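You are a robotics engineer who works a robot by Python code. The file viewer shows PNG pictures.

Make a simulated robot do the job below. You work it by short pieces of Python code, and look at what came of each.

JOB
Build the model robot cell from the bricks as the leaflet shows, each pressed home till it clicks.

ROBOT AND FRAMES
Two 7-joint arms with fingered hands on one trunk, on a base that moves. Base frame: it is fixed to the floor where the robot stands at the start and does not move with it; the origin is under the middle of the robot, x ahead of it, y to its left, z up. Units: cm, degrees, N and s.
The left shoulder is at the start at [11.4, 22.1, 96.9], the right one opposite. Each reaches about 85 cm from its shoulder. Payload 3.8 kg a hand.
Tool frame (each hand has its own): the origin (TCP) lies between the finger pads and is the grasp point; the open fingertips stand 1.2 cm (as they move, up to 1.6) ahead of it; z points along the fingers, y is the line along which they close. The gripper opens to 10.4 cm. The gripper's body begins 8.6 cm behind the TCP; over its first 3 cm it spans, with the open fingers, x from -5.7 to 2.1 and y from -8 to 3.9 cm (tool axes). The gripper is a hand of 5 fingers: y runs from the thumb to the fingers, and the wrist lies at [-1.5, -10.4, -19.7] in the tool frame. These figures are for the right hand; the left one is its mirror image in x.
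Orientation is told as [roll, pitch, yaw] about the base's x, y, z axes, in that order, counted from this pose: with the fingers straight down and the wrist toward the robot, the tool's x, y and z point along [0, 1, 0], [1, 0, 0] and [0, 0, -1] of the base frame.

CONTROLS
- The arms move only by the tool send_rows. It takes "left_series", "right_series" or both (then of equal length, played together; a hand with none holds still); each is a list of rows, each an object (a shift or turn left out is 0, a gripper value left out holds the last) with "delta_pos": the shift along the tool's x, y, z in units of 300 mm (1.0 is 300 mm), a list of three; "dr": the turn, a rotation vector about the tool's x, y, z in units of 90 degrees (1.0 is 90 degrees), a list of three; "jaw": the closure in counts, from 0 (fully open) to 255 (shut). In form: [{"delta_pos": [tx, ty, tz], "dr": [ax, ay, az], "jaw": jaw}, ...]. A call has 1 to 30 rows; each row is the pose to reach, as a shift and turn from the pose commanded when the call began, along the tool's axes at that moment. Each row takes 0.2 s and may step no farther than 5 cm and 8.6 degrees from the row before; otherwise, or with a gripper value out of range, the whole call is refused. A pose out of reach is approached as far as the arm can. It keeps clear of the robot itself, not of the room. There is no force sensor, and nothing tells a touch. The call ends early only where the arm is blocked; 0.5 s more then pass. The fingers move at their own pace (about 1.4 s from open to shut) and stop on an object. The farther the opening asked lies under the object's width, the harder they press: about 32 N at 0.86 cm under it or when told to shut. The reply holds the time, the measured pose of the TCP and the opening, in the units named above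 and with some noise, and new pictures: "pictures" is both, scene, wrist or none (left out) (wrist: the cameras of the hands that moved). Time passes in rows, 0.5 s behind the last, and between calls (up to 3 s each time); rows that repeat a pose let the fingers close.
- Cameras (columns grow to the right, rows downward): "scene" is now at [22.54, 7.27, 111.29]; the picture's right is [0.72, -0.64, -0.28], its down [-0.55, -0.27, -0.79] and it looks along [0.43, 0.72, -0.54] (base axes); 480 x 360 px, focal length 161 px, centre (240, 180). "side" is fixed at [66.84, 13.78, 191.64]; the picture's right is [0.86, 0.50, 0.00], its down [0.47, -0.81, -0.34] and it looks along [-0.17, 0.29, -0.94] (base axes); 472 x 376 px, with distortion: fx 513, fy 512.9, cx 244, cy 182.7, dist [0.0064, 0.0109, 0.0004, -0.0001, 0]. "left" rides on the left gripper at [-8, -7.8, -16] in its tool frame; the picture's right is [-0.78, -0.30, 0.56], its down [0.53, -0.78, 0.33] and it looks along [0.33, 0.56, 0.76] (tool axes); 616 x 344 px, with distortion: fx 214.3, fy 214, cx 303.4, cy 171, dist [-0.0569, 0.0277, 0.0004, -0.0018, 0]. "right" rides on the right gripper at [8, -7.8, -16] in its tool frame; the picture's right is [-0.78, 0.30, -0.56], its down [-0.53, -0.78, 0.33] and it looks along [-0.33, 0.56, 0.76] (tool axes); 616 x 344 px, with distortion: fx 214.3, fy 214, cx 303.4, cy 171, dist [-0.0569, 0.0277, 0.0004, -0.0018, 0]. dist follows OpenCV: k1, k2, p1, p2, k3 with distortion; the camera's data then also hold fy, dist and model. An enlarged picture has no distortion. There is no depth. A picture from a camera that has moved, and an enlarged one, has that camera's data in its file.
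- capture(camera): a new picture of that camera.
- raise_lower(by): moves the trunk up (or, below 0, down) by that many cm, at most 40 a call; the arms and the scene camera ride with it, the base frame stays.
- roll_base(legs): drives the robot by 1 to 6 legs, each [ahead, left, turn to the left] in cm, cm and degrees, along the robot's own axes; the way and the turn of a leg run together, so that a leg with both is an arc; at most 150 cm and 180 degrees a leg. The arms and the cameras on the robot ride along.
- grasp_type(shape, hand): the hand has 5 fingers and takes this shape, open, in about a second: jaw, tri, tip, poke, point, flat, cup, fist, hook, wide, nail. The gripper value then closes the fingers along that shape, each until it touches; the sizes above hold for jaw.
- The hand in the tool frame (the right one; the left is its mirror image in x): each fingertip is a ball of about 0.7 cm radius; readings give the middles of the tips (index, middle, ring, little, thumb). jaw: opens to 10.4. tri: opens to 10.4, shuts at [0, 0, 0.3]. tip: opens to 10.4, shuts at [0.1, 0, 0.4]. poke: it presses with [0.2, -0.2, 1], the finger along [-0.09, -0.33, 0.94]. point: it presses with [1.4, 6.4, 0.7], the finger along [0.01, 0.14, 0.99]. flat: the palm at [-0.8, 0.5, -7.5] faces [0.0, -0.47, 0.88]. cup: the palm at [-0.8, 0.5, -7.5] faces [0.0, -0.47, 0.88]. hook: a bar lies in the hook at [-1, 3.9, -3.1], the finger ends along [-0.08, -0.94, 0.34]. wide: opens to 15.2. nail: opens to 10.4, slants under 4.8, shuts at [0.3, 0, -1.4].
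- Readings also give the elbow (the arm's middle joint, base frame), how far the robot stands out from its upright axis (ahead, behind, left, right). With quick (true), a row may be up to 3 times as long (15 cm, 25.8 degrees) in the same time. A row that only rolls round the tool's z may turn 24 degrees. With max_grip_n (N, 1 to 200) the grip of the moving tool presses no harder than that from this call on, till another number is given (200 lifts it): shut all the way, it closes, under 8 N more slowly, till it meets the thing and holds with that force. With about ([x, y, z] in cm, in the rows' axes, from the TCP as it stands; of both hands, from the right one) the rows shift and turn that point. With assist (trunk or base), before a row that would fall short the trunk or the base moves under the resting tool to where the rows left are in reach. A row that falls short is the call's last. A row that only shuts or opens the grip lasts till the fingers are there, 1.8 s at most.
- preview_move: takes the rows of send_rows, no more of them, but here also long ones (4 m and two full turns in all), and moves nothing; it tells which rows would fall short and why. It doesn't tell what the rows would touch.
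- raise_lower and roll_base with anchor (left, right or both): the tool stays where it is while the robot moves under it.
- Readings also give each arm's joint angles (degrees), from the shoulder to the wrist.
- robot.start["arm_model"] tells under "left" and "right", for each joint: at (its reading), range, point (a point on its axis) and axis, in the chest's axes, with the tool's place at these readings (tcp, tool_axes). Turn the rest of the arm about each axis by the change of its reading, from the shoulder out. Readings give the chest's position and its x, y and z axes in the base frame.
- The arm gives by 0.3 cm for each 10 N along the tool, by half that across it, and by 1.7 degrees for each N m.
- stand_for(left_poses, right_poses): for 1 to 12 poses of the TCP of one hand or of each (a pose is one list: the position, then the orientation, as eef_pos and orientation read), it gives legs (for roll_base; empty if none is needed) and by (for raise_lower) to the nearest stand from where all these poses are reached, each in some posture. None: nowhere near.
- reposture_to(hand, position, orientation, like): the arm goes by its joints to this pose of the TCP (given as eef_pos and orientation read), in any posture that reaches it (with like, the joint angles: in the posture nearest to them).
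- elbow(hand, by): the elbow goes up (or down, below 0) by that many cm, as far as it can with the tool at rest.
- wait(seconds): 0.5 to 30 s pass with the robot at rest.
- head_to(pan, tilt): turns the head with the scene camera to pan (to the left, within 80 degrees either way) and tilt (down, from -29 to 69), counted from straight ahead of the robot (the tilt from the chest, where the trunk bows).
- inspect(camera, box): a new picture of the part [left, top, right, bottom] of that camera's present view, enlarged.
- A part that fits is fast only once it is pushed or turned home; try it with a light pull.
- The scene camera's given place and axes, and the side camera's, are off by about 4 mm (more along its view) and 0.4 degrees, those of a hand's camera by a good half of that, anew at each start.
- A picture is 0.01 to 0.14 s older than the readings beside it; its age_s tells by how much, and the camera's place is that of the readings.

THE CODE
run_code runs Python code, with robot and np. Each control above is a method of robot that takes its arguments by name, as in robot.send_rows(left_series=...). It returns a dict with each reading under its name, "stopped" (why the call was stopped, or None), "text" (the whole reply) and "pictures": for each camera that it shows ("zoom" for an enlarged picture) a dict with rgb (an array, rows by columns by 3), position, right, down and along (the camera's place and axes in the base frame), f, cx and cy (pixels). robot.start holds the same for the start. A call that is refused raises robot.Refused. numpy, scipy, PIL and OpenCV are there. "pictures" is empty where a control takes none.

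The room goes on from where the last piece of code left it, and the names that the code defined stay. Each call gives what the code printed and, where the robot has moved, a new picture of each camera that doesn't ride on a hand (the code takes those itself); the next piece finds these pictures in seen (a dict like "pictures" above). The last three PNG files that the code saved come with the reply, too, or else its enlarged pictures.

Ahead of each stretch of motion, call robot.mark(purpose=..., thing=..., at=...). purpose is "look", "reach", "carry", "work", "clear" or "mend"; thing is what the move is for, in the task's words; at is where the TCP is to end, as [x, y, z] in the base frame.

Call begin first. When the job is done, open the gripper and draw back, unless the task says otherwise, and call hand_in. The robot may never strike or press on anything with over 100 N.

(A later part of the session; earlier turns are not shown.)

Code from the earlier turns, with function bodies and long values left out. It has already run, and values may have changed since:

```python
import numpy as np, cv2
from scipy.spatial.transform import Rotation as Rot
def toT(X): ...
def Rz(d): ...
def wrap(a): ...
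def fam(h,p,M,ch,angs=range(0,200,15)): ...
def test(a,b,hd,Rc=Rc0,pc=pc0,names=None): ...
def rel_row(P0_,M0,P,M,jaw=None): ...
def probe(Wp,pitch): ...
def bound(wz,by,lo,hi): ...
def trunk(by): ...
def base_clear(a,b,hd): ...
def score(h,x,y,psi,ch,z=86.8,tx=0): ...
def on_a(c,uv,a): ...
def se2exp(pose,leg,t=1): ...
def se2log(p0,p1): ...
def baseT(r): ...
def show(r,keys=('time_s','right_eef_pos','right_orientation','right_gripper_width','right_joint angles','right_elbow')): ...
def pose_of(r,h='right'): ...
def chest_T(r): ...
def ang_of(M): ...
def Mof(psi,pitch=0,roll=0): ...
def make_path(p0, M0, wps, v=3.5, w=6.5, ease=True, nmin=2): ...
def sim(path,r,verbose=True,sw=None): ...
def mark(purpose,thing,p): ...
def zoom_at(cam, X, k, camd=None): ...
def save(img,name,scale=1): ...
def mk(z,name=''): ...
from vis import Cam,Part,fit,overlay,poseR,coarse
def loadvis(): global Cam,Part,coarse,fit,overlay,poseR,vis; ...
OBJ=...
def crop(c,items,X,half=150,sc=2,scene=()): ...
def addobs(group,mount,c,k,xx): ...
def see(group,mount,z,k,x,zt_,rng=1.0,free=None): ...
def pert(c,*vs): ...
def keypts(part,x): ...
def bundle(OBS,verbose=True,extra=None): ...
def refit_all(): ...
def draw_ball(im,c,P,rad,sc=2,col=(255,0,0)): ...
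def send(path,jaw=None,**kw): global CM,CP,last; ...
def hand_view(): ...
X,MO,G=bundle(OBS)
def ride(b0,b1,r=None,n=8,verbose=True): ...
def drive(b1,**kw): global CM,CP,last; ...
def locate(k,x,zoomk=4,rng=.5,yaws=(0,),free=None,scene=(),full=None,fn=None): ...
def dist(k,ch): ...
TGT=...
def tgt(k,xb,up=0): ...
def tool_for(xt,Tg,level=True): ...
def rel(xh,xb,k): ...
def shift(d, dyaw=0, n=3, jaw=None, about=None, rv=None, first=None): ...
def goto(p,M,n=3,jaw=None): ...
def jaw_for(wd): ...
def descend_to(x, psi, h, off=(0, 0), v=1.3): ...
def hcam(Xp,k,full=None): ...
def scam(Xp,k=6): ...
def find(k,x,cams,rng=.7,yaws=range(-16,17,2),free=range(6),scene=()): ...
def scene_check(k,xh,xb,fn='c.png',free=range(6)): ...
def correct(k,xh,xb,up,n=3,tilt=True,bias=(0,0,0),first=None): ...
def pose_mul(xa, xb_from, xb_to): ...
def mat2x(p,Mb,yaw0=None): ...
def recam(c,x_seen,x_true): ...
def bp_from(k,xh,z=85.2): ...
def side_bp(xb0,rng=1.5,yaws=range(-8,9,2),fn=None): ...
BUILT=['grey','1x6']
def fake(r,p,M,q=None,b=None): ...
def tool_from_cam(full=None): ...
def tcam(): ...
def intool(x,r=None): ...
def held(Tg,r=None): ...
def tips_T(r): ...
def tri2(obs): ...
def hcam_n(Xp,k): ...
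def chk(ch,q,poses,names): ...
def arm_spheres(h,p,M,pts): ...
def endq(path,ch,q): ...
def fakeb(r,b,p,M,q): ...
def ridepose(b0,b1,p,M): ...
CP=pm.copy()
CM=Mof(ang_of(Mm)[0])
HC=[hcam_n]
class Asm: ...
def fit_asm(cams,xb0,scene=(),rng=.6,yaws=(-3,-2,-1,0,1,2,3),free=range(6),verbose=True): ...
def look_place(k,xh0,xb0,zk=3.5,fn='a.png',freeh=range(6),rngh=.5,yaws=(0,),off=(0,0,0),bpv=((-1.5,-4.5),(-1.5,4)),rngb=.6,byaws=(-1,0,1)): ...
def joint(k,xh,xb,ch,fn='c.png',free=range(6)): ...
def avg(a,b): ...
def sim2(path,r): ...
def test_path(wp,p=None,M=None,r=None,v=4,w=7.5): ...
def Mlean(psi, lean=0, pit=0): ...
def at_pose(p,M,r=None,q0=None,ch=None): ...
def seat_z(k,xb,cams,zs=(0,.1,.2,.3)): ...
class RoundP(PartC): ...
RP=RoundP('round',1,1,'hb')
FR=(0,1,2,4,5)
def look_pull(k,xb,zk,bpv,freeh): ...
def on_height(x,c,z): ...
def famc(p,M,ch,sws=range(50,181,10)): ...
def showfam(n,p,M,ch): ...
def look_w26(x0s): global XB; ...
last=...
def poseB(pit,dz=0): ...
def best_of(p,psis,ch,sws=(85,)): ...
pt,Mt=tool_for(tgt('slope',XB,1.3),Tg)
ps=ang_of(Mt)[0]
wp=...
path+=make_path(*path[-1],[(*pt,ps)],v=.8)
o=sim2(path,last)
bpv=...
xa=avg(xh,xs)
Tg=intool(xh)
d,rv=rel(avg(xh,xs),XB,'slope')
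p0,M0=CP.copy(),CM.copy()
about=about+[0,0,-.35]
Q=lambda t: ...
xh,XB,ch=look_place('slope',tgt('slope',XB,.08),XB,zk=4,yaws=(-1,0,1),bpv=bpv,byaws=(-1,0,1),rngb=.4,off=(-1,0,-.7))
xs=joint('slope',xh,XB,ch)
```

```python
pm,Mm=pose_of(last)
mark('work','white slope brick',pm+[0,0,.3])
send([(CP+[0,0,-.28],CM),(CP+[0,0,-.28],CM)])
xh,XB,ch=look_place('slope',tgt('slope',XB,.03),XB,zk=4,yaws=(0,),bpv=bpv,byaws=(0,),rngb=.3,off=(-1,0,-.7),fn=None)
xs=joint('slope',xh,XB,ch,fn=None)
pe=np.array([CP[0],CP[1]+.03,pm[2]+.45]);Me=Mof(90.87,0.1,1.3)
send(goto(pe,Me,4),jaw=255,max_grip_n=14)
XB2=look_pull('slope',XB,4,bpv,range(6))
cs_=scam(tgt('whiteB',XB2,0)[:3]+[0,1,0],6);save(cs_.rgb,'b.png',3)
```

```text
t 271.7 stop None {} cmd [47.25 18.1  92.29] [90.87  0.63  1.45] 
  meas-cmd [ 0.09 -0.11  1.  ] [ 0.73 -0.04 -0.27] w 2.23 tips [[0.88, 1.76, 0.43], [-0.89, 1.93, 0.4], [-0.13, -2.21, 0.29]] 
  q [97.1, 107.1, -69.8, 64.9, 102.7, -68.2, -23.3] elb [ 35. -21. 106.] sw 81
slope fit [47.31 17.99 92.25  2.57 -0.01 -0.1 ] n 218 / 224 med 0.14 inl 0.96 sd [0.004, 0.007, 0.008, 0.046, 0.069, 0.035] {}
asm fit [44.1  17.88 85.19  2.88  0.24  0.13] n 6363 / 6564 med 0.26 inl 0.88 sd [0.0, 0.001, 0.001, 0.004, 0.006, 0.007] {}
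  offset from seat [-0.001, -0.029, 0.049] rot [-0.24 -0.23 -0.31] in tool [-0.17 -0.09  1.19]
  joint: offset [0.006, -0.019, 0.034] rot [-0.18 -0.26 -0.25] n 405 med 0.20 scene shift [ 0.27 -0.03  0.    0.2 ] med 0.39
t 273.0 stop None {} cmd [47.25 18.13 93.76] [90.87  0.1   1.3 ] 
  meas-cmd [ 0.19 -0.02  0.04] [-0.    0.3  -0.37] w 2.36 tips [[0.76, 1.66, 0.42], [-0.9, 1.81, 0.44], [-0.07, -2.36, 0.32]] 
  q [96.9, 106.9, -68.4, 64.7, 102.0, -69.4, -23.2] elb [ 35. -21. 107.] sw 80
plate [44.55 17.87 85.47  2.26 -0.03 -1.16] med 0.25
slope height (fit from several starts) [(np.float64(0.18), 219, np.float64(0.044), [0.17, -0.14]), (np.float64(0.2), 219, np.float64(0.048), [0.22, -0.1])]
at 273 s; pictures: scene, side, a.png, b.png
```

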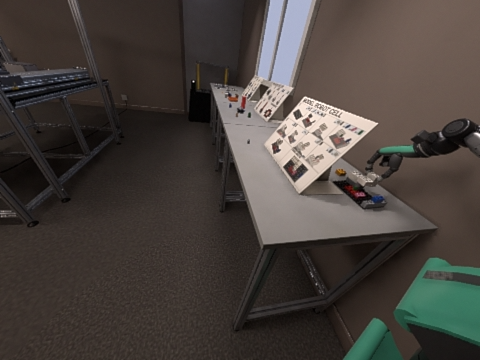

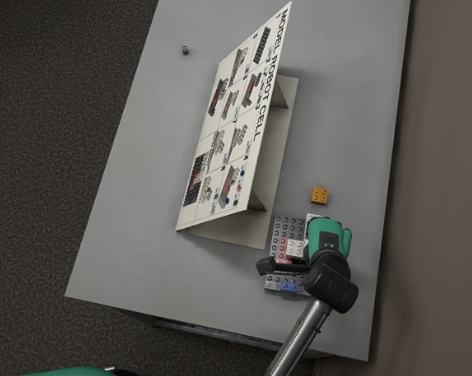

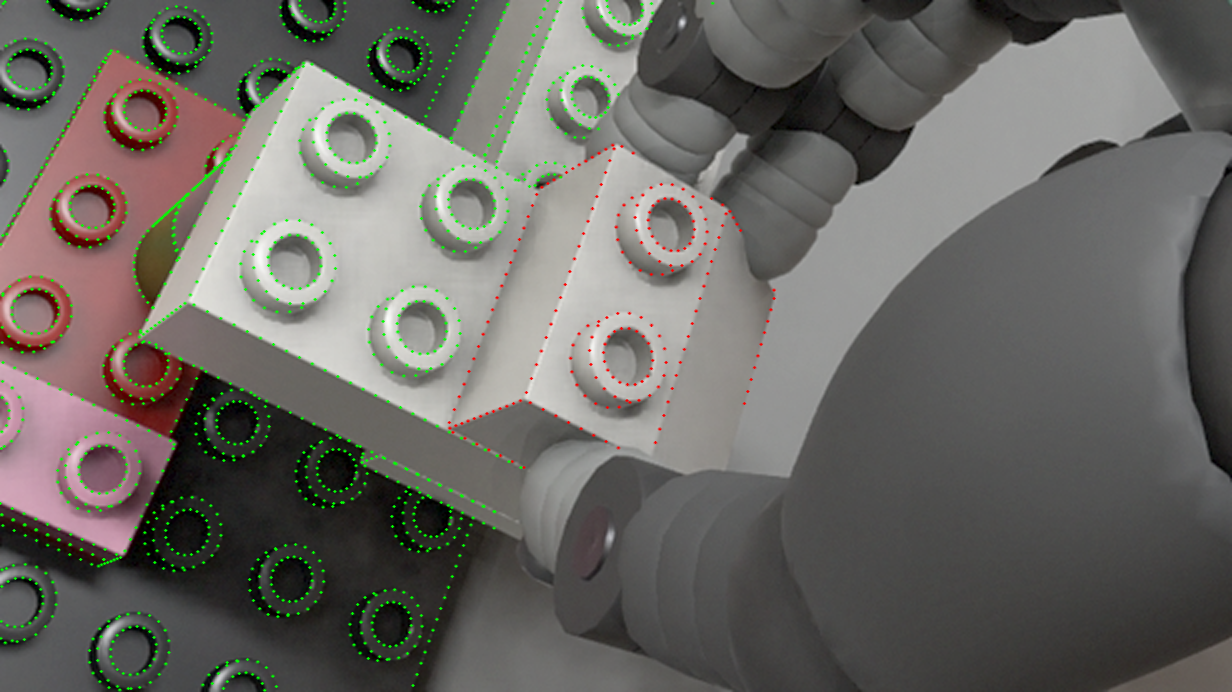

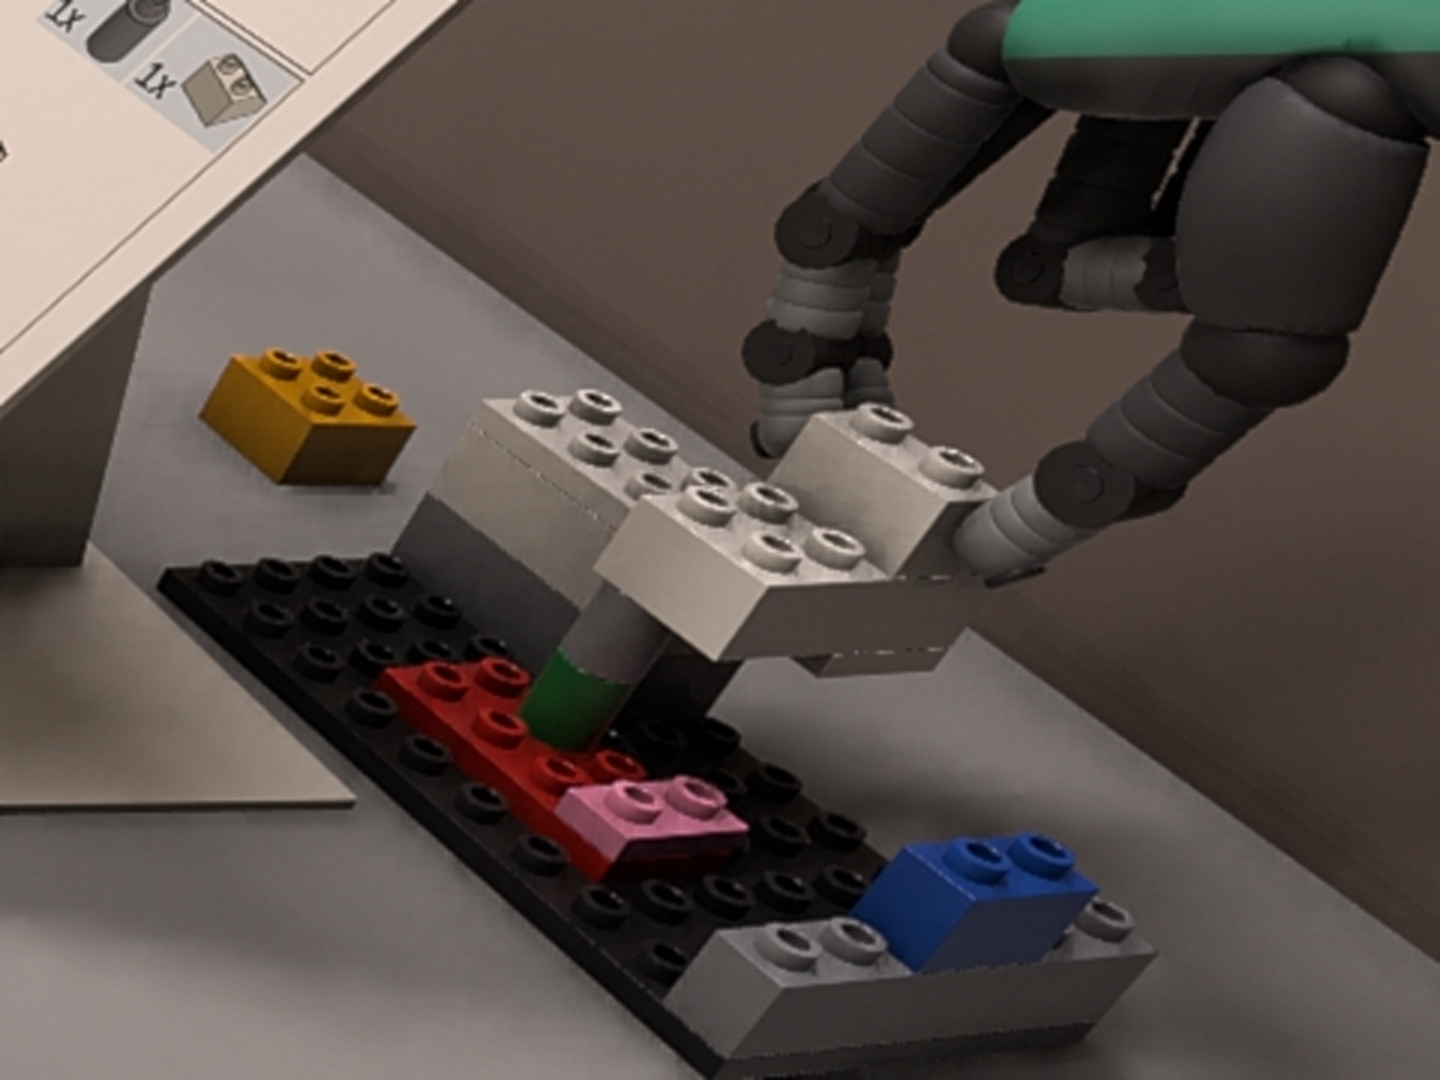

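```python
BUILT.append('slope');XB=np.r_[44.35,17.87,85.2,2.3,0,0];tR=tgt('greyRF',XB);xF=X['greyRF'];print(tR,xF)
b0=baseT(last)
pathA=make_path(CP+[0,0,-.25],CM,[(CP[0],CP[1],96.4,91),(43,13,98,92),(32,8,98,92),(23,8,97.5,90)],v=3.6);print(len(pathA),sim2(pathA,last))
q1=endq(pathA,chest_T(last),last['right_joint angles']);f1=fake(last,*pathA[-1],q1)
for S4 in [(-26.5,-22.3,110),(-27.5,-21.5,105),(-29,-19,100),(-30.5,-17.5,95),(-31,-15,97),(-32,-14,92)]:
    S4=np.array(S4,float);leg,w=ride(b0,S4,f1,n=16,verbose=False);p2,M2=ridepose(b0,S4,*pathA[-1]);f2=fakeb(last,S4,p2,M2,q1);ch=chest_T(f2)
    print(S4,'ride',w.round(1),p2.round(1))
    pB=make_path(p2,M2,[(9,45,94,74),(xF[0],xF[1],90.6,70),(xF[0],xF[1],86.9,70)],v=4);o=sim2(pB,f2);print('   fetch',o[0],'q4min',o[1][3],'q2max',o[2][1],o[3])
    q2=endq(pB,ch,q1);f3=fakeb(last,S4,*pB[-1],q2)
    pC=make_path(*pB[-1],[(xF[0]-.3,xF[1]-.5,90.5,70),(10,42,95,74),(13,20,98.5,82),(21,10,99,90),(32,8.5,98.5,92),(41,15,97,92),(tR[0],tR[1],96.2,92),(tR[0],tR[1],93.9,92)],v=4);o=sim2(pC,f3);print('   place',o[0],o[1],o[2],o[3])
```

```text
[43.52 18.64 92.22  2.3   0.    0.  ] [10.73 61.31 85.22  0.    0.    0.  ]
11 (array([ 9.6, 21.6,  3.2]), array([ 97., 107., -66.,  65.,  95., -74., -23.]), array([101., 132., -61., 129., 101., -70.,  23.]), np.float64(0.0))
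[-26.5 -22.3 110. ] ride [24.2 14.3  4.4  2.9] [ 8.5 26.5 97.5]
   fetch [38.2 10.4  5.2] q4min 40.0 q2max 127.0 0.02
   place [13.3 11.1  2.6] [  79.   55.  -69.   42.   50. -107.  -46.] [138. 147. -48. 133. 101. -69.  42.] 0.02
[-27.5 -21.5 105. ] ride [24.2 14.5  4.3  3. ] [11.6 24.  97.5]
   fetch [37.8 10.8  5.2] q4min 34.0 q2max 127.0 0.02
   place [13.3 10.9  2.6] [ 80.  48. -72.  37.  49. -97. -45.] [127. 147. -47. 132. 105. -68.  41.] 0.02
[-29. -19. 100.] ride [24.2 14.4  4.1  2.8] [13.9 23.  97.5]
   fetch [38.  10.3  5.2] q4min 40.0 q2max 127.0 0.02
   place [13.3 10.7  2.6] [ 81.  46. -72.  42.  50. -91. -47.] [119. 147. -47. 133. 109. -69.  40.] 0.02
[-30.5 -17.5  95. ] ride [24.2 14.7  4.   3.2] [15.9 20.6 97.5]
   fetch [38.5 10.4  5.2] q4min 36.0 q2max 127.0 0.01
   place [13.3 10.4  2.6] [ 81.  39. -67.  39.  50. -84. -49.] [107. 146. -46. 132. 115. -68.  39.] 0.02
[-31. -15.  97.] ride [24.2 14.1  3.9  2.4] [14.1 24.7 97.5]
   fetch [39.4  9.3  5.2] q4min 54.0 q2max 127.0 0.02
   place [13.3 10.1  2.6] [ 81.  51. -72.  54.  53. -95. -51.] [123. 147. -48. 133. 110. -69.  39.] 0.01
[-32. -14.  92.] ride [24.2 14.4  3.8  2.8] [16.3 21.6 97.5]
   fetch [39.3  9.5  5.2] q4min 49.0 q2max 127.0 0.01
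   place [13.3 10.3  2.6] [ 82.  44. -67.  51.  52. -85. -52.] [108. 147. -47. 132. 116. -68.  38.] 0.01
at 273 s; pictures: none, as the robot has not moved
```

```python
for S4 in [(-31,-17.5,93),(-31.5,-16.5,93),(-32.3,-15,91),(-32.5,-15.5,90)]:
    S4=np.array(S4,float);leg,w=ride(b0,S4,f1,n=24,verbose=False);p2,M2=ridepose(b0,S4,*pathA[-1]);f2=fakeb(last,S4,p2,M2,q1);ch=chest_T(f2)
    print(S4,'ride',w.round(1),'end %.1f'%base_clear(*S4),p2.round(1),ang_of(M2)[0])
    pB=make_path(p2,M2,[(10.5,42,94,71),(xF[0],xF[1],90.6,70),(xF[0],xF[1],86.9,70)],v=4);o=sim2(pB,f2);print('   fetch',o[0],'q4min',o[1][3],'q2max',o[2][1],o[3])
    q2=endq(pB,ch,q1);f3=fakeb(last,S4,*pB[-1],q2)
    for ps in (92,105):
        pC=make_path(*pB[-1],[(xF[0]-.3,xF[1]-.5,90.5,70),(10,42,95,74),(13,20,98.5,ps-10),(21,9.5,99,ps-2),(32,7.5,98.5,ps),(41.5,14,97,ps-3),(tR[0],tR[1],96.2,92),(tR[0],tR[1],93.9,92)],v=4);o=sim2(pC,f3);print('   place',ps,o[0],o[1],o[2],o[3])
```

```text
[-31.  -17.5  93. ] ride [24.2 15.   4.1  3.6] end 3.6 [16.7 18.9 97.5] 72.89999999999998
   fetch [38.6 10.3  5.2] q4min 29.0 q2max 127.0 0.02
   place 92 [13.3 10.3  3.8] [ 81.  34. -67.  32.  50. -83. -49.] [106. 144. -46. 131. 116. -67.  38.] 0.02
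   place 105 [13.2 10.3  4. ] [ 81.  34. -66.  32.  50. -89. -57.] [104. 141. -46. 126. 122. -67.  37.] 0.02
[-31.5 -16.5  93. ] ride [24.2 14.9  4.1  3.5] end 3.9 [16.2 19.9 97.5] 72.89999999999998
   fetch [39.1 10.4  5.2] q4min 36.0 q2max 127.0 0.01
   place 92 [13.3 10.4  3.8] [ 81.  38. -67.  39.  51. -84. -51.] [107. 145. -46. 131. 116. -68.  38.] 0.01
   place 105 [13.2 10.4  4. ] [ 81.  38. -66.  39.  51. -90. -58.] [105. 142. -46. 126. 122. -66.  37.] 0.02
[-32.3 -15.   91. ] ride [24.2 14.9  4.1  3.5] end 4.1 [16.7 19.7 97.5] 70.89999999999998
   fetch [39.5 10.2  5.2] q4min 41.0 q2max 127.0 0.02
   place 92 [13.3 10.3  3.8] [ 82.  39. -67.  43.  51. -85. -52.] [106. 144. -46. 131. 117. -68.  37.] 0.01
   place 105 [13.2 10.3  4. ] [ 82.  39. -66.  43.  51. -91. -60.] [105. 141. -46. 126. 123. -66.  36.] 0.02
[-32.5 -15.5  90. ] ride [24.2 15.1  4.2  4. ] end 4.1 [17.1 18.4 97.5] 69.89999999999998
   fetch [39.5 10.3  5.2] q4min 34.0 q2max 127.0 0.02
   place 92 [13.3 10.3  3.8] [ 82.  35. -66.  37.  51. -85. -52.] [105. 142. -46. 130. 117. -68.  36.] 0.02
   place 105 [13.2 10.3  4. ] [ 82.  35. -66.  37.  51. -91. -59.] [104. 139. -46. 125. 123. -67.  36.] 0.02
at 273 s; pictures: none, as the robot has not moved
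```

```python
S4=np.array([-32.3,-15,91.])
mark('clear','white slope brick',CP+[0,0,3])
p1=CP+[0,0,-.27]
send([(p1,CM),(p1,CM)],jaw=[255,jaw_for(4.6)])
pathA=make_path(CP,CM,[(CP[0],CP[1],96.3,91),(43.5,12.5,98,92),(32,7.3,98,92),(23,7.8,97.5,90)],v=3.6);o=sim2(pathA,last);print(len(pathA),o)
q1=endq(pathA,chest_T(last),last['right_joint angles']);f1=fake(last,*pathA[-1],q1)
leg,w=ride(baseT(last),S4,f1,n=24,verbose=False);print(leg,w)
if min(o[0].min(),w.min())>3:
    mark('reach','far grey round brick',(xF[0],xF[1],86.9))
    jl=[jaw_for(4.6)]*4+[jaw_for(3.4)]*(len(pathA)-4)
    send(pathA,jaw=jl,max_grip_n=200)
    r=drive(S4);print(r['text'][-420:])
    cs_=scam(XB[:3]+[0,0,3],6);xb2,info=fit_asm([cs_],XB,rng=.75,yaws=(-2,-1,0,1,2),free=(0,1,3));save(overlay(cs_,[(Asm(BUILT),xb2)]),'b.png')
```

```text
t 274.9 stop None {} cmd [47.25 18.13 93.49] [90.87  0.1   1.3 ] 
  meas-cmd [ 0.03 -0.04 -0.04] [-0.    0.3  -0.37] w 4.34 tips [[0.8, 2.92, 0.47], [-0.87, 2.92, 0.38], [-0.01, -3.14, 0.3]] 
  q [96.9, 106.9, -69.0, 64.7, 102.3, -68.9, -23.3] elb [ 35. -21. 106.] sw 81
11 (array([ 9.7, 21.6,  3.8]), array([ 97., 107., -66.,  65.,  95., -74., -23.]), array([101., 133., -61., 129., 102., -70.,  23.]), np.float64(0.0))
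[29.27508927303968, 15.410290364601275, -19.10000000000001] [24.27 14.88  4.18  3.51]
t 277.5 stop None {} cmd [23.   7.8 97.5] [90.  0.  0.] 
  meas-cmd [0.24 0.12 0.04] [ 0.1 -0.1  0.1] w 3.25 tips [[0.72, 2.35, 0.39], [-0.85, 2.33, 0.37], [0.06, -2.38, 0.28]] 
  q [100.0, 129.5, -61.9, 128.6, 94.0, -71.7, 22.8] elb [ 34. -33. 107.] sw 85
base [-32.33 -14.72  90.7 ] None None tcp [16.97 20.   97.49] [70.4  0.   0. ] t 280.6
6.21], [0.06, -2.38, 0.28]]
right_joint angles: [99.9, 129.5, -61.8, 128.6, 93.8, -71.7, 23.4]
right_elbow: [48.38, -9.31, 107.51]
trunk travel left (down, up): [-13.4, 32.3]
robot x, y, heading: [2.44, -17.35, 109.5]
stands out: [39.7, 38.1, 57.3, 56.5]
chest position: [0.72, -12.95, 105.44]
chest axes: [[-0.3248, 0.9068, -0.2687], [-0.9414, -0.3372, -0.0003], [-0.0909, 0.2528, 0.9632]]
head pan, tilt: [-31.9, 22.1]
asm fit [44.33 17.75 85.26  2.26  0.    0.  ] n 3732 / 4549 med 0.40 inl 0.79 sd [0.004, 0.001, 0.027] {}
at 281 s; pictures: scene, side, b.png
```

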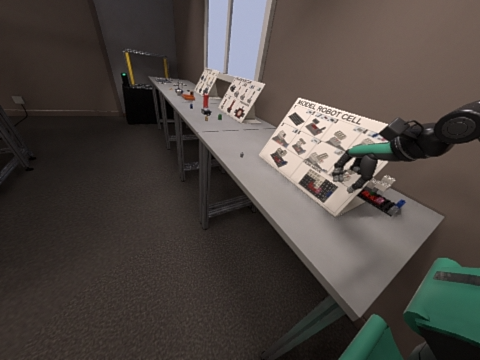

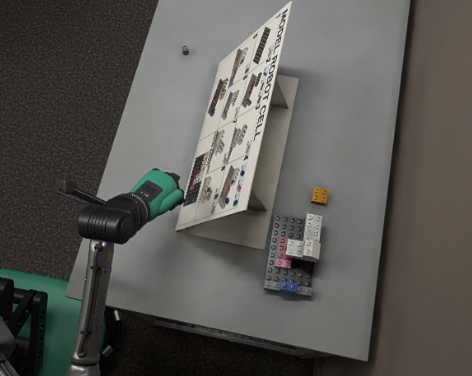

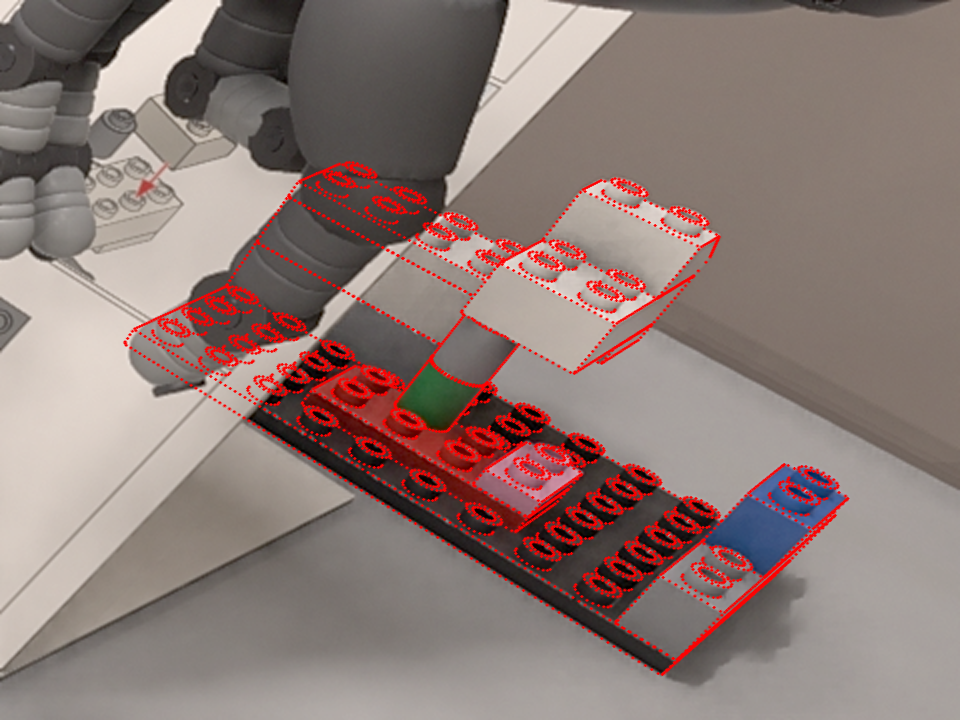

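```python
cF=scam(xF[:3]+[0,0,1],6);xF0=find('greyRF',np.r_[xF[:2],85.22,0,0,0],[cF],rng=.8,yaws=(0,),free=(0,1))
Mr=Mof(70);pF=np.r_[xF[:2],85.22]+[0,0,1.3]-Mr@[0.02,.0,.37]
path=make_path(CP,CM,[(12,36,95,70),(pF[0],pF[1]-4,92.3,70),(pF[0],pF[1],pF[2]+3.7,70)],v=4.2);o=sim2(path,last);print(len(path),o)
if o[0].min()>3 and o[3]<.1:
    send(path)
    cs=[hcam(xF[:3]+[0,0,1.2],6) for i in range(2)]
    xF1=find('greyRF',xF0,cs,rng=.8,yaws=(0,),free=(0,1,2))
    xF2=on_height(xF1,cs[0],85.24);print(xF2,tcam()[0]-CP)
    save(overlay(cs[0],[(RP,xF1)]),'a.png')
```

```text
greyRF fit [10.79 61.27 85.22  0.    0.    0.  ] n 151 / 153 med 0.26 inl 0.92 sd [0.008, 0.01] {}
12 (array([39.6, 11.3,  5.6]), array([ 88.,  39., -61.,  41.,  54., -80.,  20.]), array([100., 126., -55., 128.,  91., -69.,  41.]), np.float64(0.02))
t 283.9 stop None {} cmd [10.75 61.3  90.59] [70.  0.  0.] 
  meas-cmd [0.07 0.   0.11] [ 0.19 -0.07  0.1 ] w 3.25 tips [[0.72, 2.35, 0.39], [-0.85, 2.33, 0.37], [0.06, -2.38, 0.28]] 
  q [101.4, 38.4, -60.4, 40.4, 54.5, -69.0, 19.7] elb [  6.  19. 104.] sw 64
greyRF fit [10.56 61.2  85.5   0.    0.    0.  ] n 317 / 326 med 0.26 inl 0.84 sd [0.009, 0.004, 0.018] {}
[10.68 61.26 85.24  0.    0.    0.  ] [0.03 0.   0.16]
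at 284 s; pictures: scene, side, a.png
```

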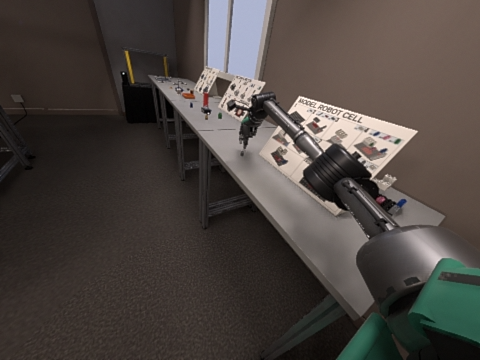

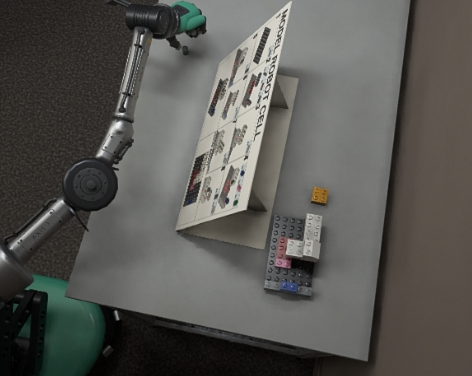

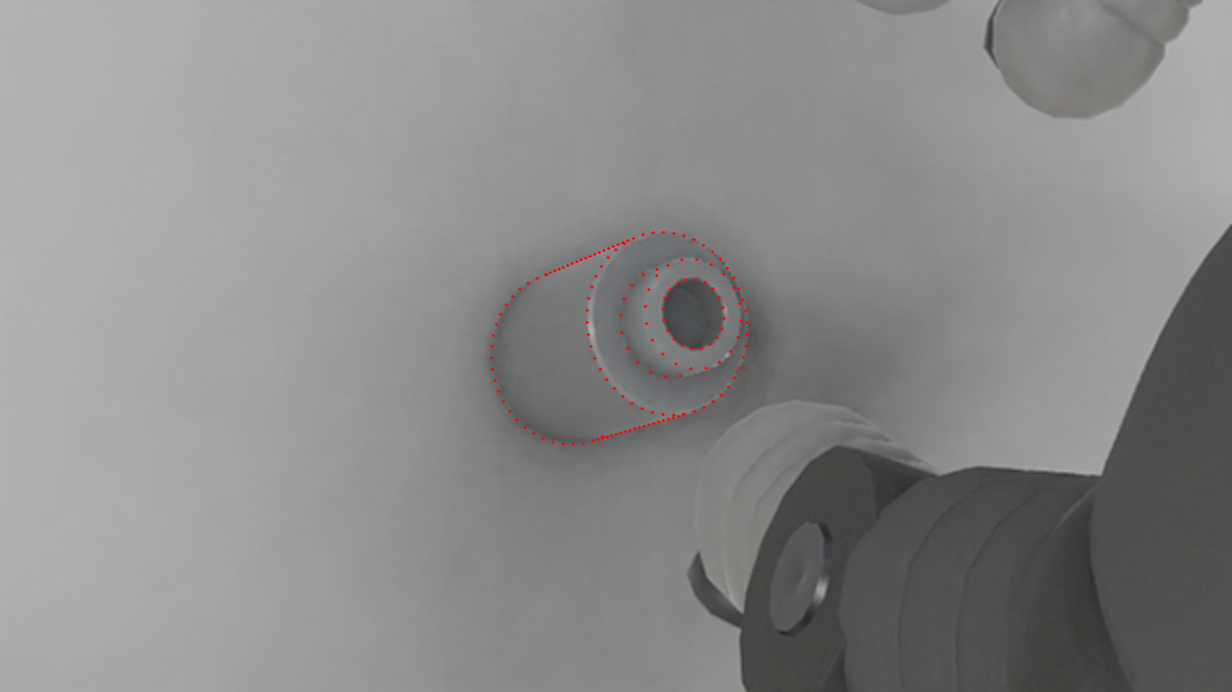

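```python
xF2=on_height(xF1,cs[0],85.28)
p_,M_=tcam()
d=(xF2[:3]+[0,0,1.28])-(p_+M_@[0.0,.0,.37]);print(d)
p1=CP+d+[0,0,.05];an=ang_of(CM)
path=make_path(CP,CM,[(p1[0],p1[1],p1[2]+2.3,*an),(*p1,*an)],v=1.1)
mark('reach','far grey round brick',p1)
send(path+[path[-1]],jaw=[jaw_for(3.4)]*len(path)+[255],max_grip_n=7)
c=hcam(xF2[:3]+[0,0,1.2],6)
xF3=find('greyRF',xF2,[c],rng=.4,yaws=(0,),free=FR)
p_,M_=tcam();print('axis point in tool',M_.T@(xF3[:3]+poseR(xF3)@[0,0,1.3]-p_),last['right_fingertips'])
save(overlay(c,[(RP,xF3)]),'a.png')
```

```text
[-0.12 -0.05 -3.82]
t 286.9 stop None {} cmd [10.62 61.25 86.82] [70.  0.  0.] 
  meas-cmd [0.07 0.06 0.18] [ 0.28 -0.1   0.1 ] w 0.82 tips [[0.99, 0.8, 0.47], [-0.92, 1.04, 0.41], [-0.01, -1.54, 0.33]] 
  q [96.8, 39.8, -61.7, 43.0, 55.0, -65.2, 22.2] elb [  6.  18. 102.] sw 67
greyRF fit [10.52 61.05 85.62  0.    0.74  1.12] n 95 / 100 med 0.37 inl 0.81 sd [0.028, 0.016, 0.048, 0.164, 0.245] {}
axis point in tool [ 0.06 -0.17  0.12] [[0.99, 0.8, 0.47], [-0.92, 1.04, 0.41], [-2.5, -0.67, -5.63], [-3.73, -0.78, -6.21], [-0.01, -1.54, 0.33]]
at 287 s; pictures: scene, side, a.png
```

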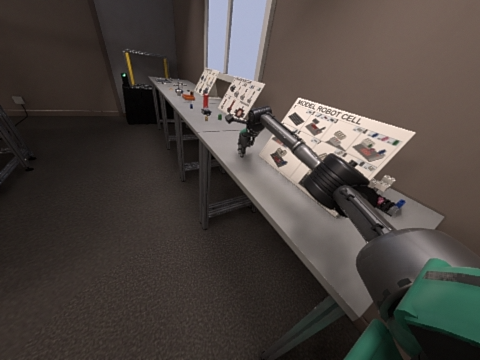

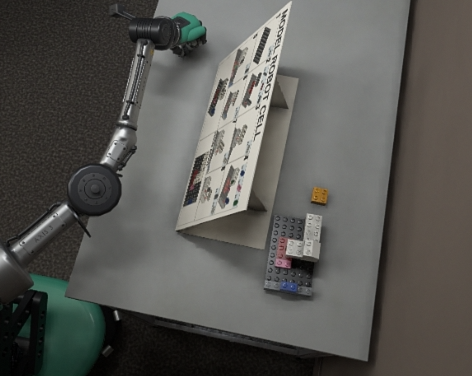

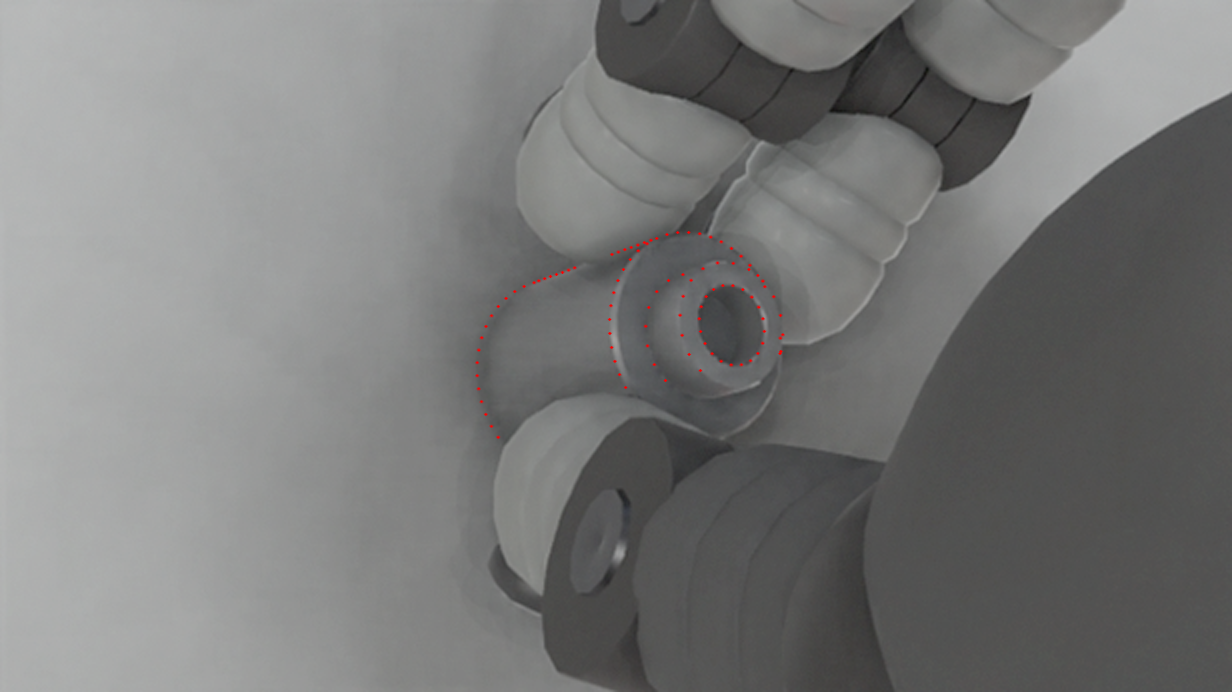

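```python
import inspect as _i
print(CP, ang_of(CM), XB, BUILT)
print(xF3)
```

```text
[10.62 61.25 86.82] [70.  0.  0.] [44.35 17.87 85.2   2.3   0.    0.  ] ['grey', '1x6', 'red', 'whiteF', 'blue', 'pink', 'green', 'greyRB', 'w26', 'whiteB', 'slope']
[10.52 61.05 85.62  0.    0.74  1.12]
at 287 s; pictures: none, as the robot has not moved
```

```python
c=HC[0](xF3[:3]+[0,0,.4],5)
xF=find('greyRF',xF3,[c],rng=.3,yaws=(0,),free=(0,1,2,4,5))
xFh=on_height(xF,c,85.30); xFh[4:6]=0
print(xF,xFh)
Tg=intool(xFh);print(Tg[0])
pt=tgt('greyRF',XB,1.2)[:3]-Mof(92)@Tg[0];print(pt, tgt('greyRF',XB,0))
wps=[(10.4,60.8,90.5,70),(10,42,95,74),(13,20,98.5,95),(21,9.5,99,103),(32,7.5,98.5,105),(41.5,14,97,102),(pt[0],pt[1],96.2,92)]
path=make_path(CP,CM,wps,v=4)
print(len(path),sim2(path,last))
for p,M in path[-8:]:print(p,ang_of(M))
save(overlay(c,[(OBJ['greyRF'][0],xF)]),'a.png')
print(tgt('slope',XB), tgt('whiteB',XB), TGT)
```

```text
greyRF fit [10.5  61.04 85.64  0.    0.69  1.24] n 95 / 101 med 0.34 inl 0.87 sd [0.036, 0.02, 0.061, 0.197, 0.311] {}
[10.5  61.04 85.64  0.    0.69  1.24] [10.7  61.13 85.3   0.    0.    0.  ]
[-0.05 -0.03  1.75]
[43.47 18.67 95.17] [43.52 18.64 92.22  2.3   0.    0.  ]
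24 (array([13. , 11.4,  4. ]), array([ 88.,  39., -67.,  43.,  55., -92., -59.]), array([108., 140., -54., 127., 121., -68.,  37.]), np.float64(0.01))
[26.67  8.03 98.83] [104.45   0.     0.  ]
[30.58  7.55 98.6 ] [104.95   0.     0.  ]
[34.44  8.05 98.26] [104.83   0.     0.  ]
[37.77 10.08 97.78] [104.09   0.     0.  ]
[40.58 12.8  97.24] [102.78   0.     0.  ]
[42.61 15.98 96.64] [98.74  0.    0.  ]
[43.27 17.8  96.34] [94.25  0.    0.  ]
[43.47 18.67 96.2 ] [92.  0.  0.]
[47.55 18.   92.22  2.3   0.    0.  ] [ 45.95  17.93  90.3  -87.7    0.     0.  ] {'grey': (3.2, 4.8, 0.63, 0), '1x6': (0, -7.2, 0.63, -90), 'red': (-1.6, 0, 0.63, 180), 'whiteF': (3.2, 4.8, 2.55, 0), 'blue': (0, -7.2, 2.55, -90), 'pink': (-1.6, -2.4, 1.26, 90), 'green': (-0.8, 0.8, 1.26, 0), 'greyRB': (-0.8, 0.8, 3.1799999999999997, 0), 'w26': (3.2, 3.2, 4.47, 0), 'whiteB': (1.6, 0, 5.1, -90), 'greyRF': (-0.8, 0.8, 7.02, 0), 'slope': (3.2, 0, 7.02, 0)}
at 287 s; pictures: a.png
```

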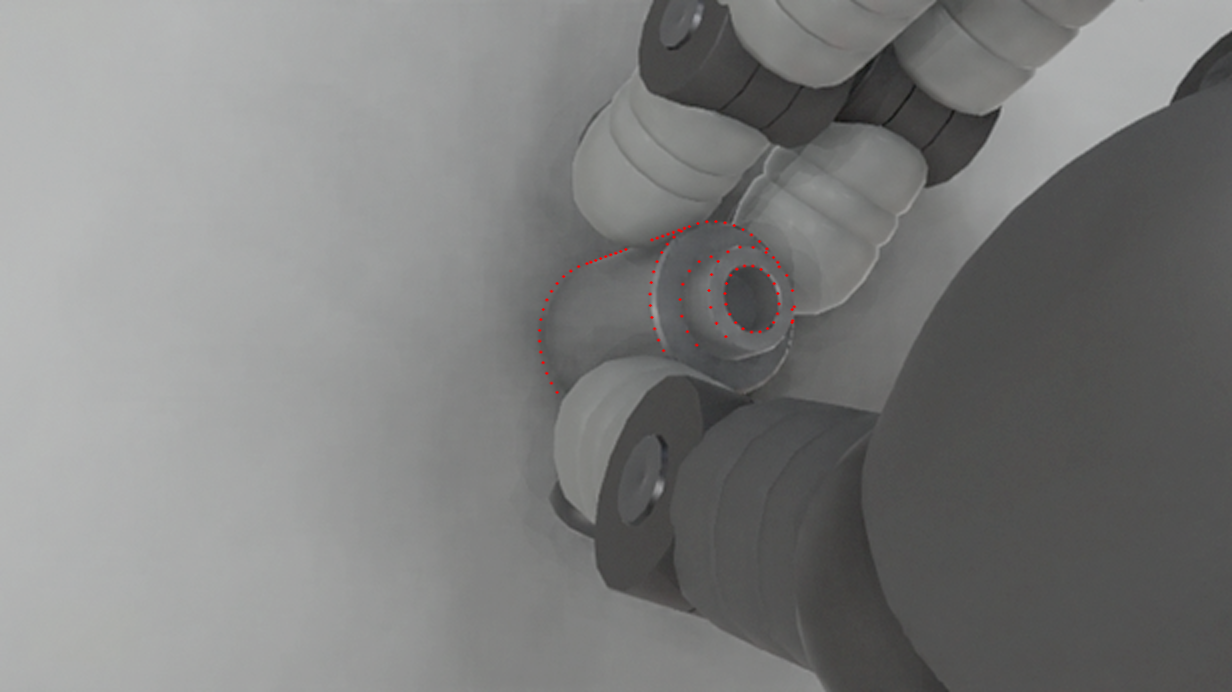

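```python
p,M=pose_of(last)
print([ (M.T@(toT(np.array(t))-p)).round(2).tolist() for t in last['right_fingertips']])
mark('carry','grey 1x1 round brick',pt)
wps=[(10.4,60.8,90.5,70),(10,42,95,74),(13,20,98.5,95),(21,9.5,99,103),(32,7.5,98.5,105),(41.0,14,97.4,101),(pt[0]-.1,pt[1]-.2,96.3,93),(pt[0],pt[1],pt[2],92)]
path=make_path(CP,CM,wps,v=4)
print(len(path),sim2(path,last))
for p,M in path[-8:]:print(p,ang_of(M))
```

```text
[[16.38, -68.46, 86.17], [18.29, -68.26, 86.23], [19.84, -70.03, 92.26], [21.07, -70.16, 92.84], [17.33, -70.82, 86.3]]
24 (array([13.3, 11.4,  4. ]), array([ 88.,  39., -67.,  43.,  55., -92., -57.]), array([108., 140., -54., 127., 121., -68.,  37.]), np.float64(0.02))
[26.45  8.07 98.83] [104.41   0.     0.  ]
[30.35  7.57 98.61] [104.93   0.     0.  ]
[34.2   8.01 98.33] [104.77   0.     0.  ]
[37.45 10.18 98.  ] [103.64   0.     0.  ]
[40.17 12.99 97.58] [101.82   0.     0.  ]
[42.32 16.23 97.07] [97.8  0.   0. ]
[43.32 18.37 96.41] [93.33  0.    0.  ]
[43.47 18.67 95.17] [92.  0.  0.]
at 287 s; pictures: none, as the robot has not moved
```

```python
print(last['right_fingertips'])
wps=[(10.4,60.8,90.5,70),(10,42,95,74),(13,20,98.5,95),(21,9.5,99,103),(32,7.5,98.5,105),(41.0,14,97.4,101),(pt[0],pt[1],96.2,92)]
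path=make_path(CP,CM,wps,v=4)
path+=[(np.array([pt[0],pt[1],z]),Mof(92)) for z in (95.6,pt[2])]
mark('carry','grey 1x1 round brick',pt)
r=send(path)
bpv=((-2,-4),(-2,4));FR=(0,1,2,4,5)
xh,XB,ch=look_place('greyRF',held(Tg),XB,zk=5,bpv=bpv,freeh=FR)
xs=joint('greyRF',xh,XB,ch,free=FR)
```

```text
[[0.99, 0.8, 0.47], [-0.92, 1.04, 0.41], [-2.5, -0.67, -5.63], [-3.73, -0.78, -6.21], [-0.01, -1.54, 0.33]]
t 292.6 stop None {} cmd [43.47 18.67 95.17] [92.  0.  0.] 
  meas-cmd [ 0.08  0.08 -0.18] [ 0.2  -0.09  0.2 ] w 0.88 tips [[0.87, 0.61, 0.41], [-0.81, 1.13, 0.32], [0.22, -1.32, 0.22]] 
  q [97.5, 102.3, -62.3, 50.6, 108.0, -83.4, -51.8] elb [ 19.  -9. 106.] sw 73
greyRF fit [43.77 18.65 93.58 22.35 -0.86 -0.59] n 49 / 50 med 0.14 inl 0.94 sd [0.012, 0.018, 0.031, 0.147, 0.093] {}
asm fit [44.37 17.84 85.13  2.35  0.02  0.19] n 5452 / 5856 med 0.24 inl 0.90 sd [0.001, 0.001, 0.002, 0.005, 0.007, 0.008] {}
  offset from seat [0.205, 0.041, 1.421] rot [-0.95 -0.63 20.  ] in tool [-0.09  0.06  1.53]
  joint: offset [0.211, 0.044, 1.405] rot [-1.09 -0.56 20.  ] n 110 med 0.29 scene shift [-0.04 -0.09  0.14 -0.04] med 0.40
at 293 s; pictures: scene, side, a.png, c.png
```

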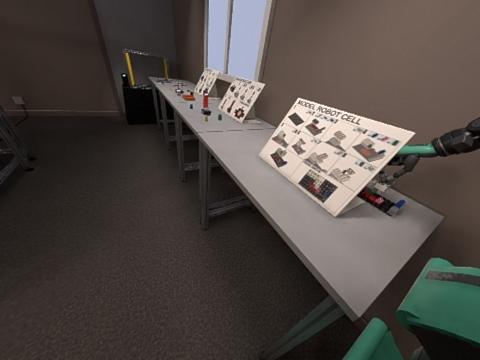

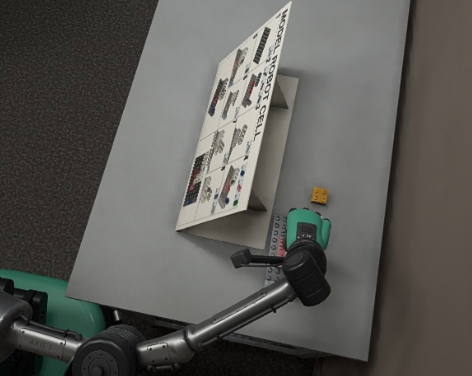

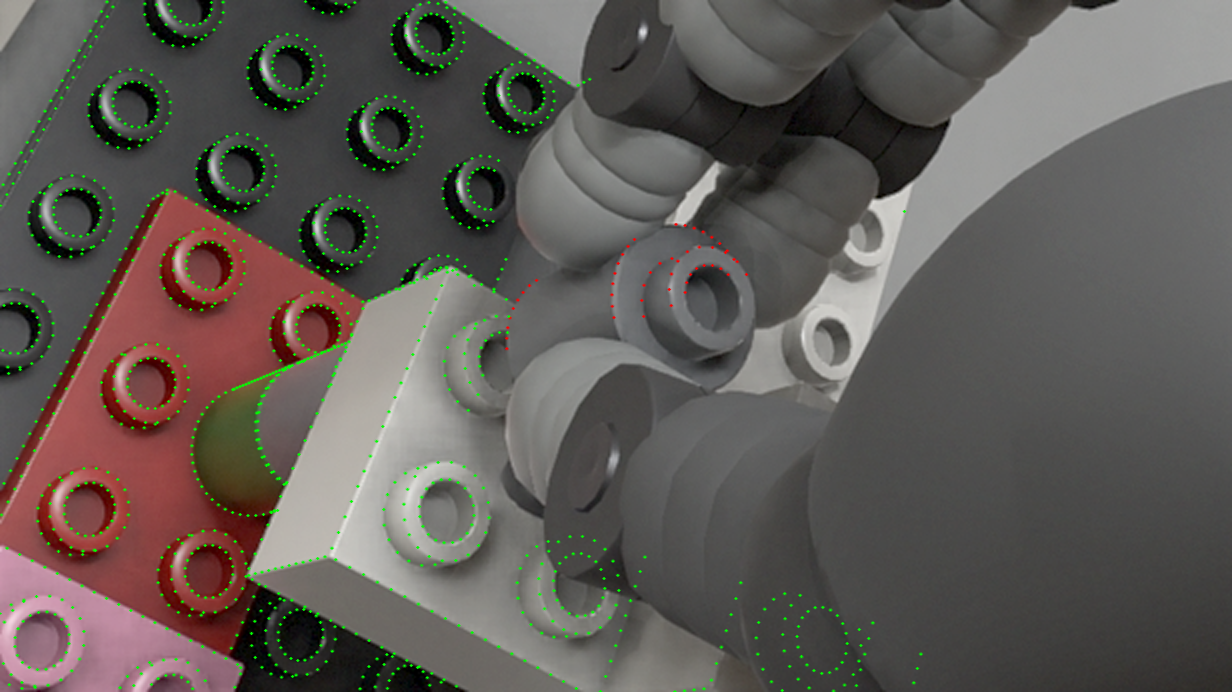

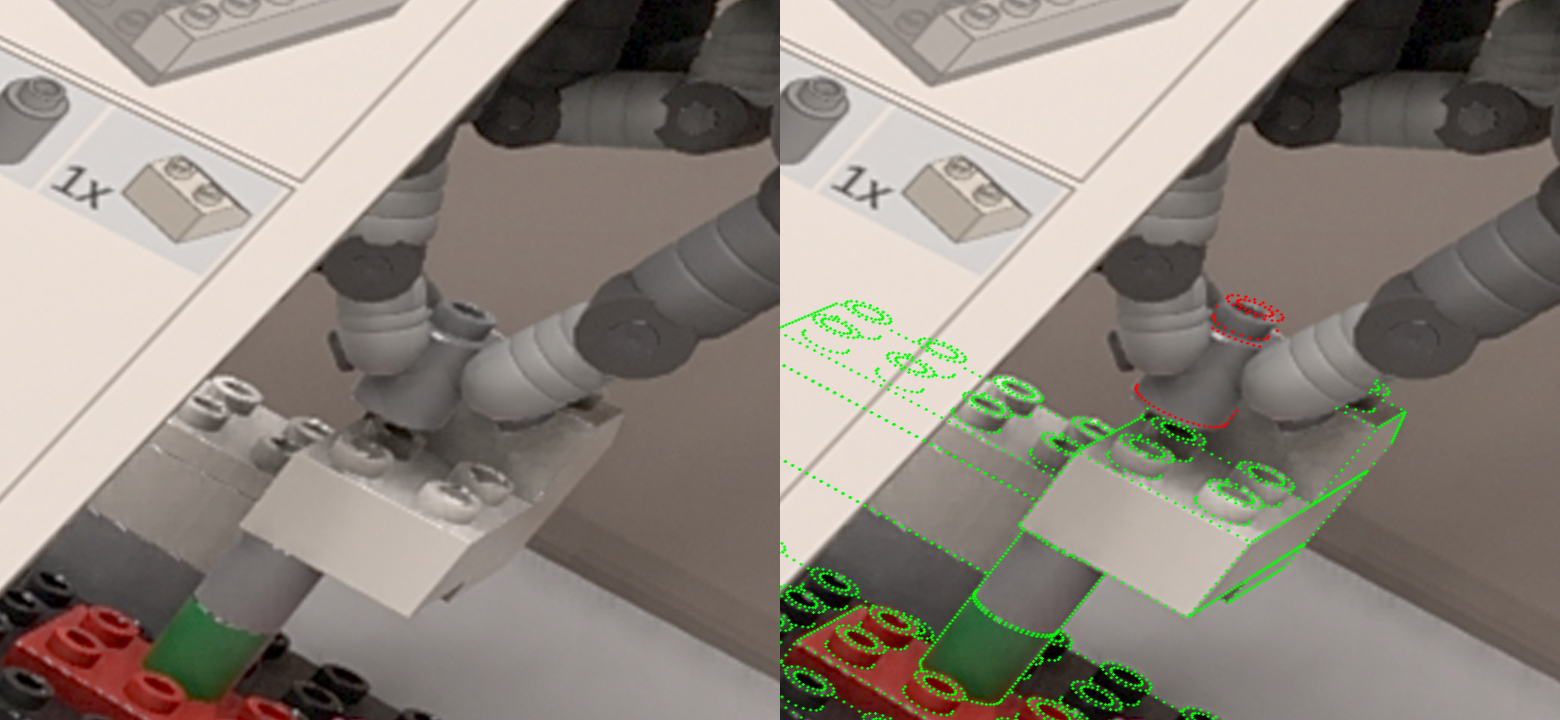

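```python
path=correct('greyRF',xs,XB,0.66,bias=(0,-.3,0))
print([(p.round(2),ang_of(M)) for p,M in path])
Tg=intool(xs)
mark('carry','grey 1x1 round brick',path[-1][0])
r=send(path)
xh,XB,ch=look_place('greyRF',held(Tg),XB,zk=5,bpv=bpv,freeh=FR)
xs=joint('greyRF',xh,XB,ch,free=FR)
```

```text
t 293.7 stop None {} cmd [43.26 18.59 94.42] [92.   -1.1   0.22] 
  meas-cmd [-0.02 -0.12 -0.11] [ 0.   -0.02  0.1 ] w 0.76 tips [[0.87, 0.61, 0.41], [-0.94, 1.12, 0.44], [0.06, -1.3, 0.32]] 
  q [98.1, 104.4, -66.0, 53.1, 111.4, -80.8, -51.7] elb [ 18. -10. 106.] sw 76
Traceback (most recent call last):
  File "code186", line 3, in <module>
    print([(p.round(2),ang_of(M)) for p,M in path])
                                      ^^^
ValueError: too many values to unpack (expected 2)
at 294 s; pictures: scene, side
```

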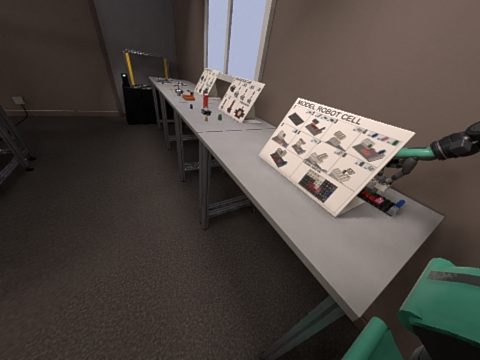

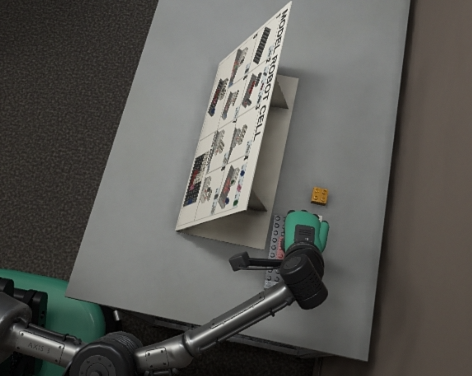

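```python
Tg=(np.array([-0.09,0.06,1.54]),Tg[1])
xh,XB,ch=look_place('greyRF',held(Tg),XB,zk=5,bpv=bpv,freeh=FR)
xs=joint('greyRF',xh,XB,ch,free=FR)
```

```text
greyRF fit [43.47 18.6  92.84 22.01  0.03 -1.03] n 57 / 61 med 0.13 inl 0.91 sd [0.009, 0.015, 0.02, 0.218, 0.144] {}
asm fit [44.23 17.81 85.23  2.23  0.14  0.22] n 5164 / 5473 med 0.23 inl 0.89 sd [0.001, 0.001, 0.002, 0.005, 0.008, 0.009] {}
  offset from seat [0.04, 0.036, 0.59] rot [-0.25 -1.27 19.78] in tool [-0.18  0.07  1.57]
  joint: offset [0.057, 0.083, 0.531] rot [ 0.16 -0.95 19.78] n 129 med 0.34 scene shift [ 0.12 -0.06  0.03  0.11] med 0.40
at 294 s; pictures: a.png, c.png
```

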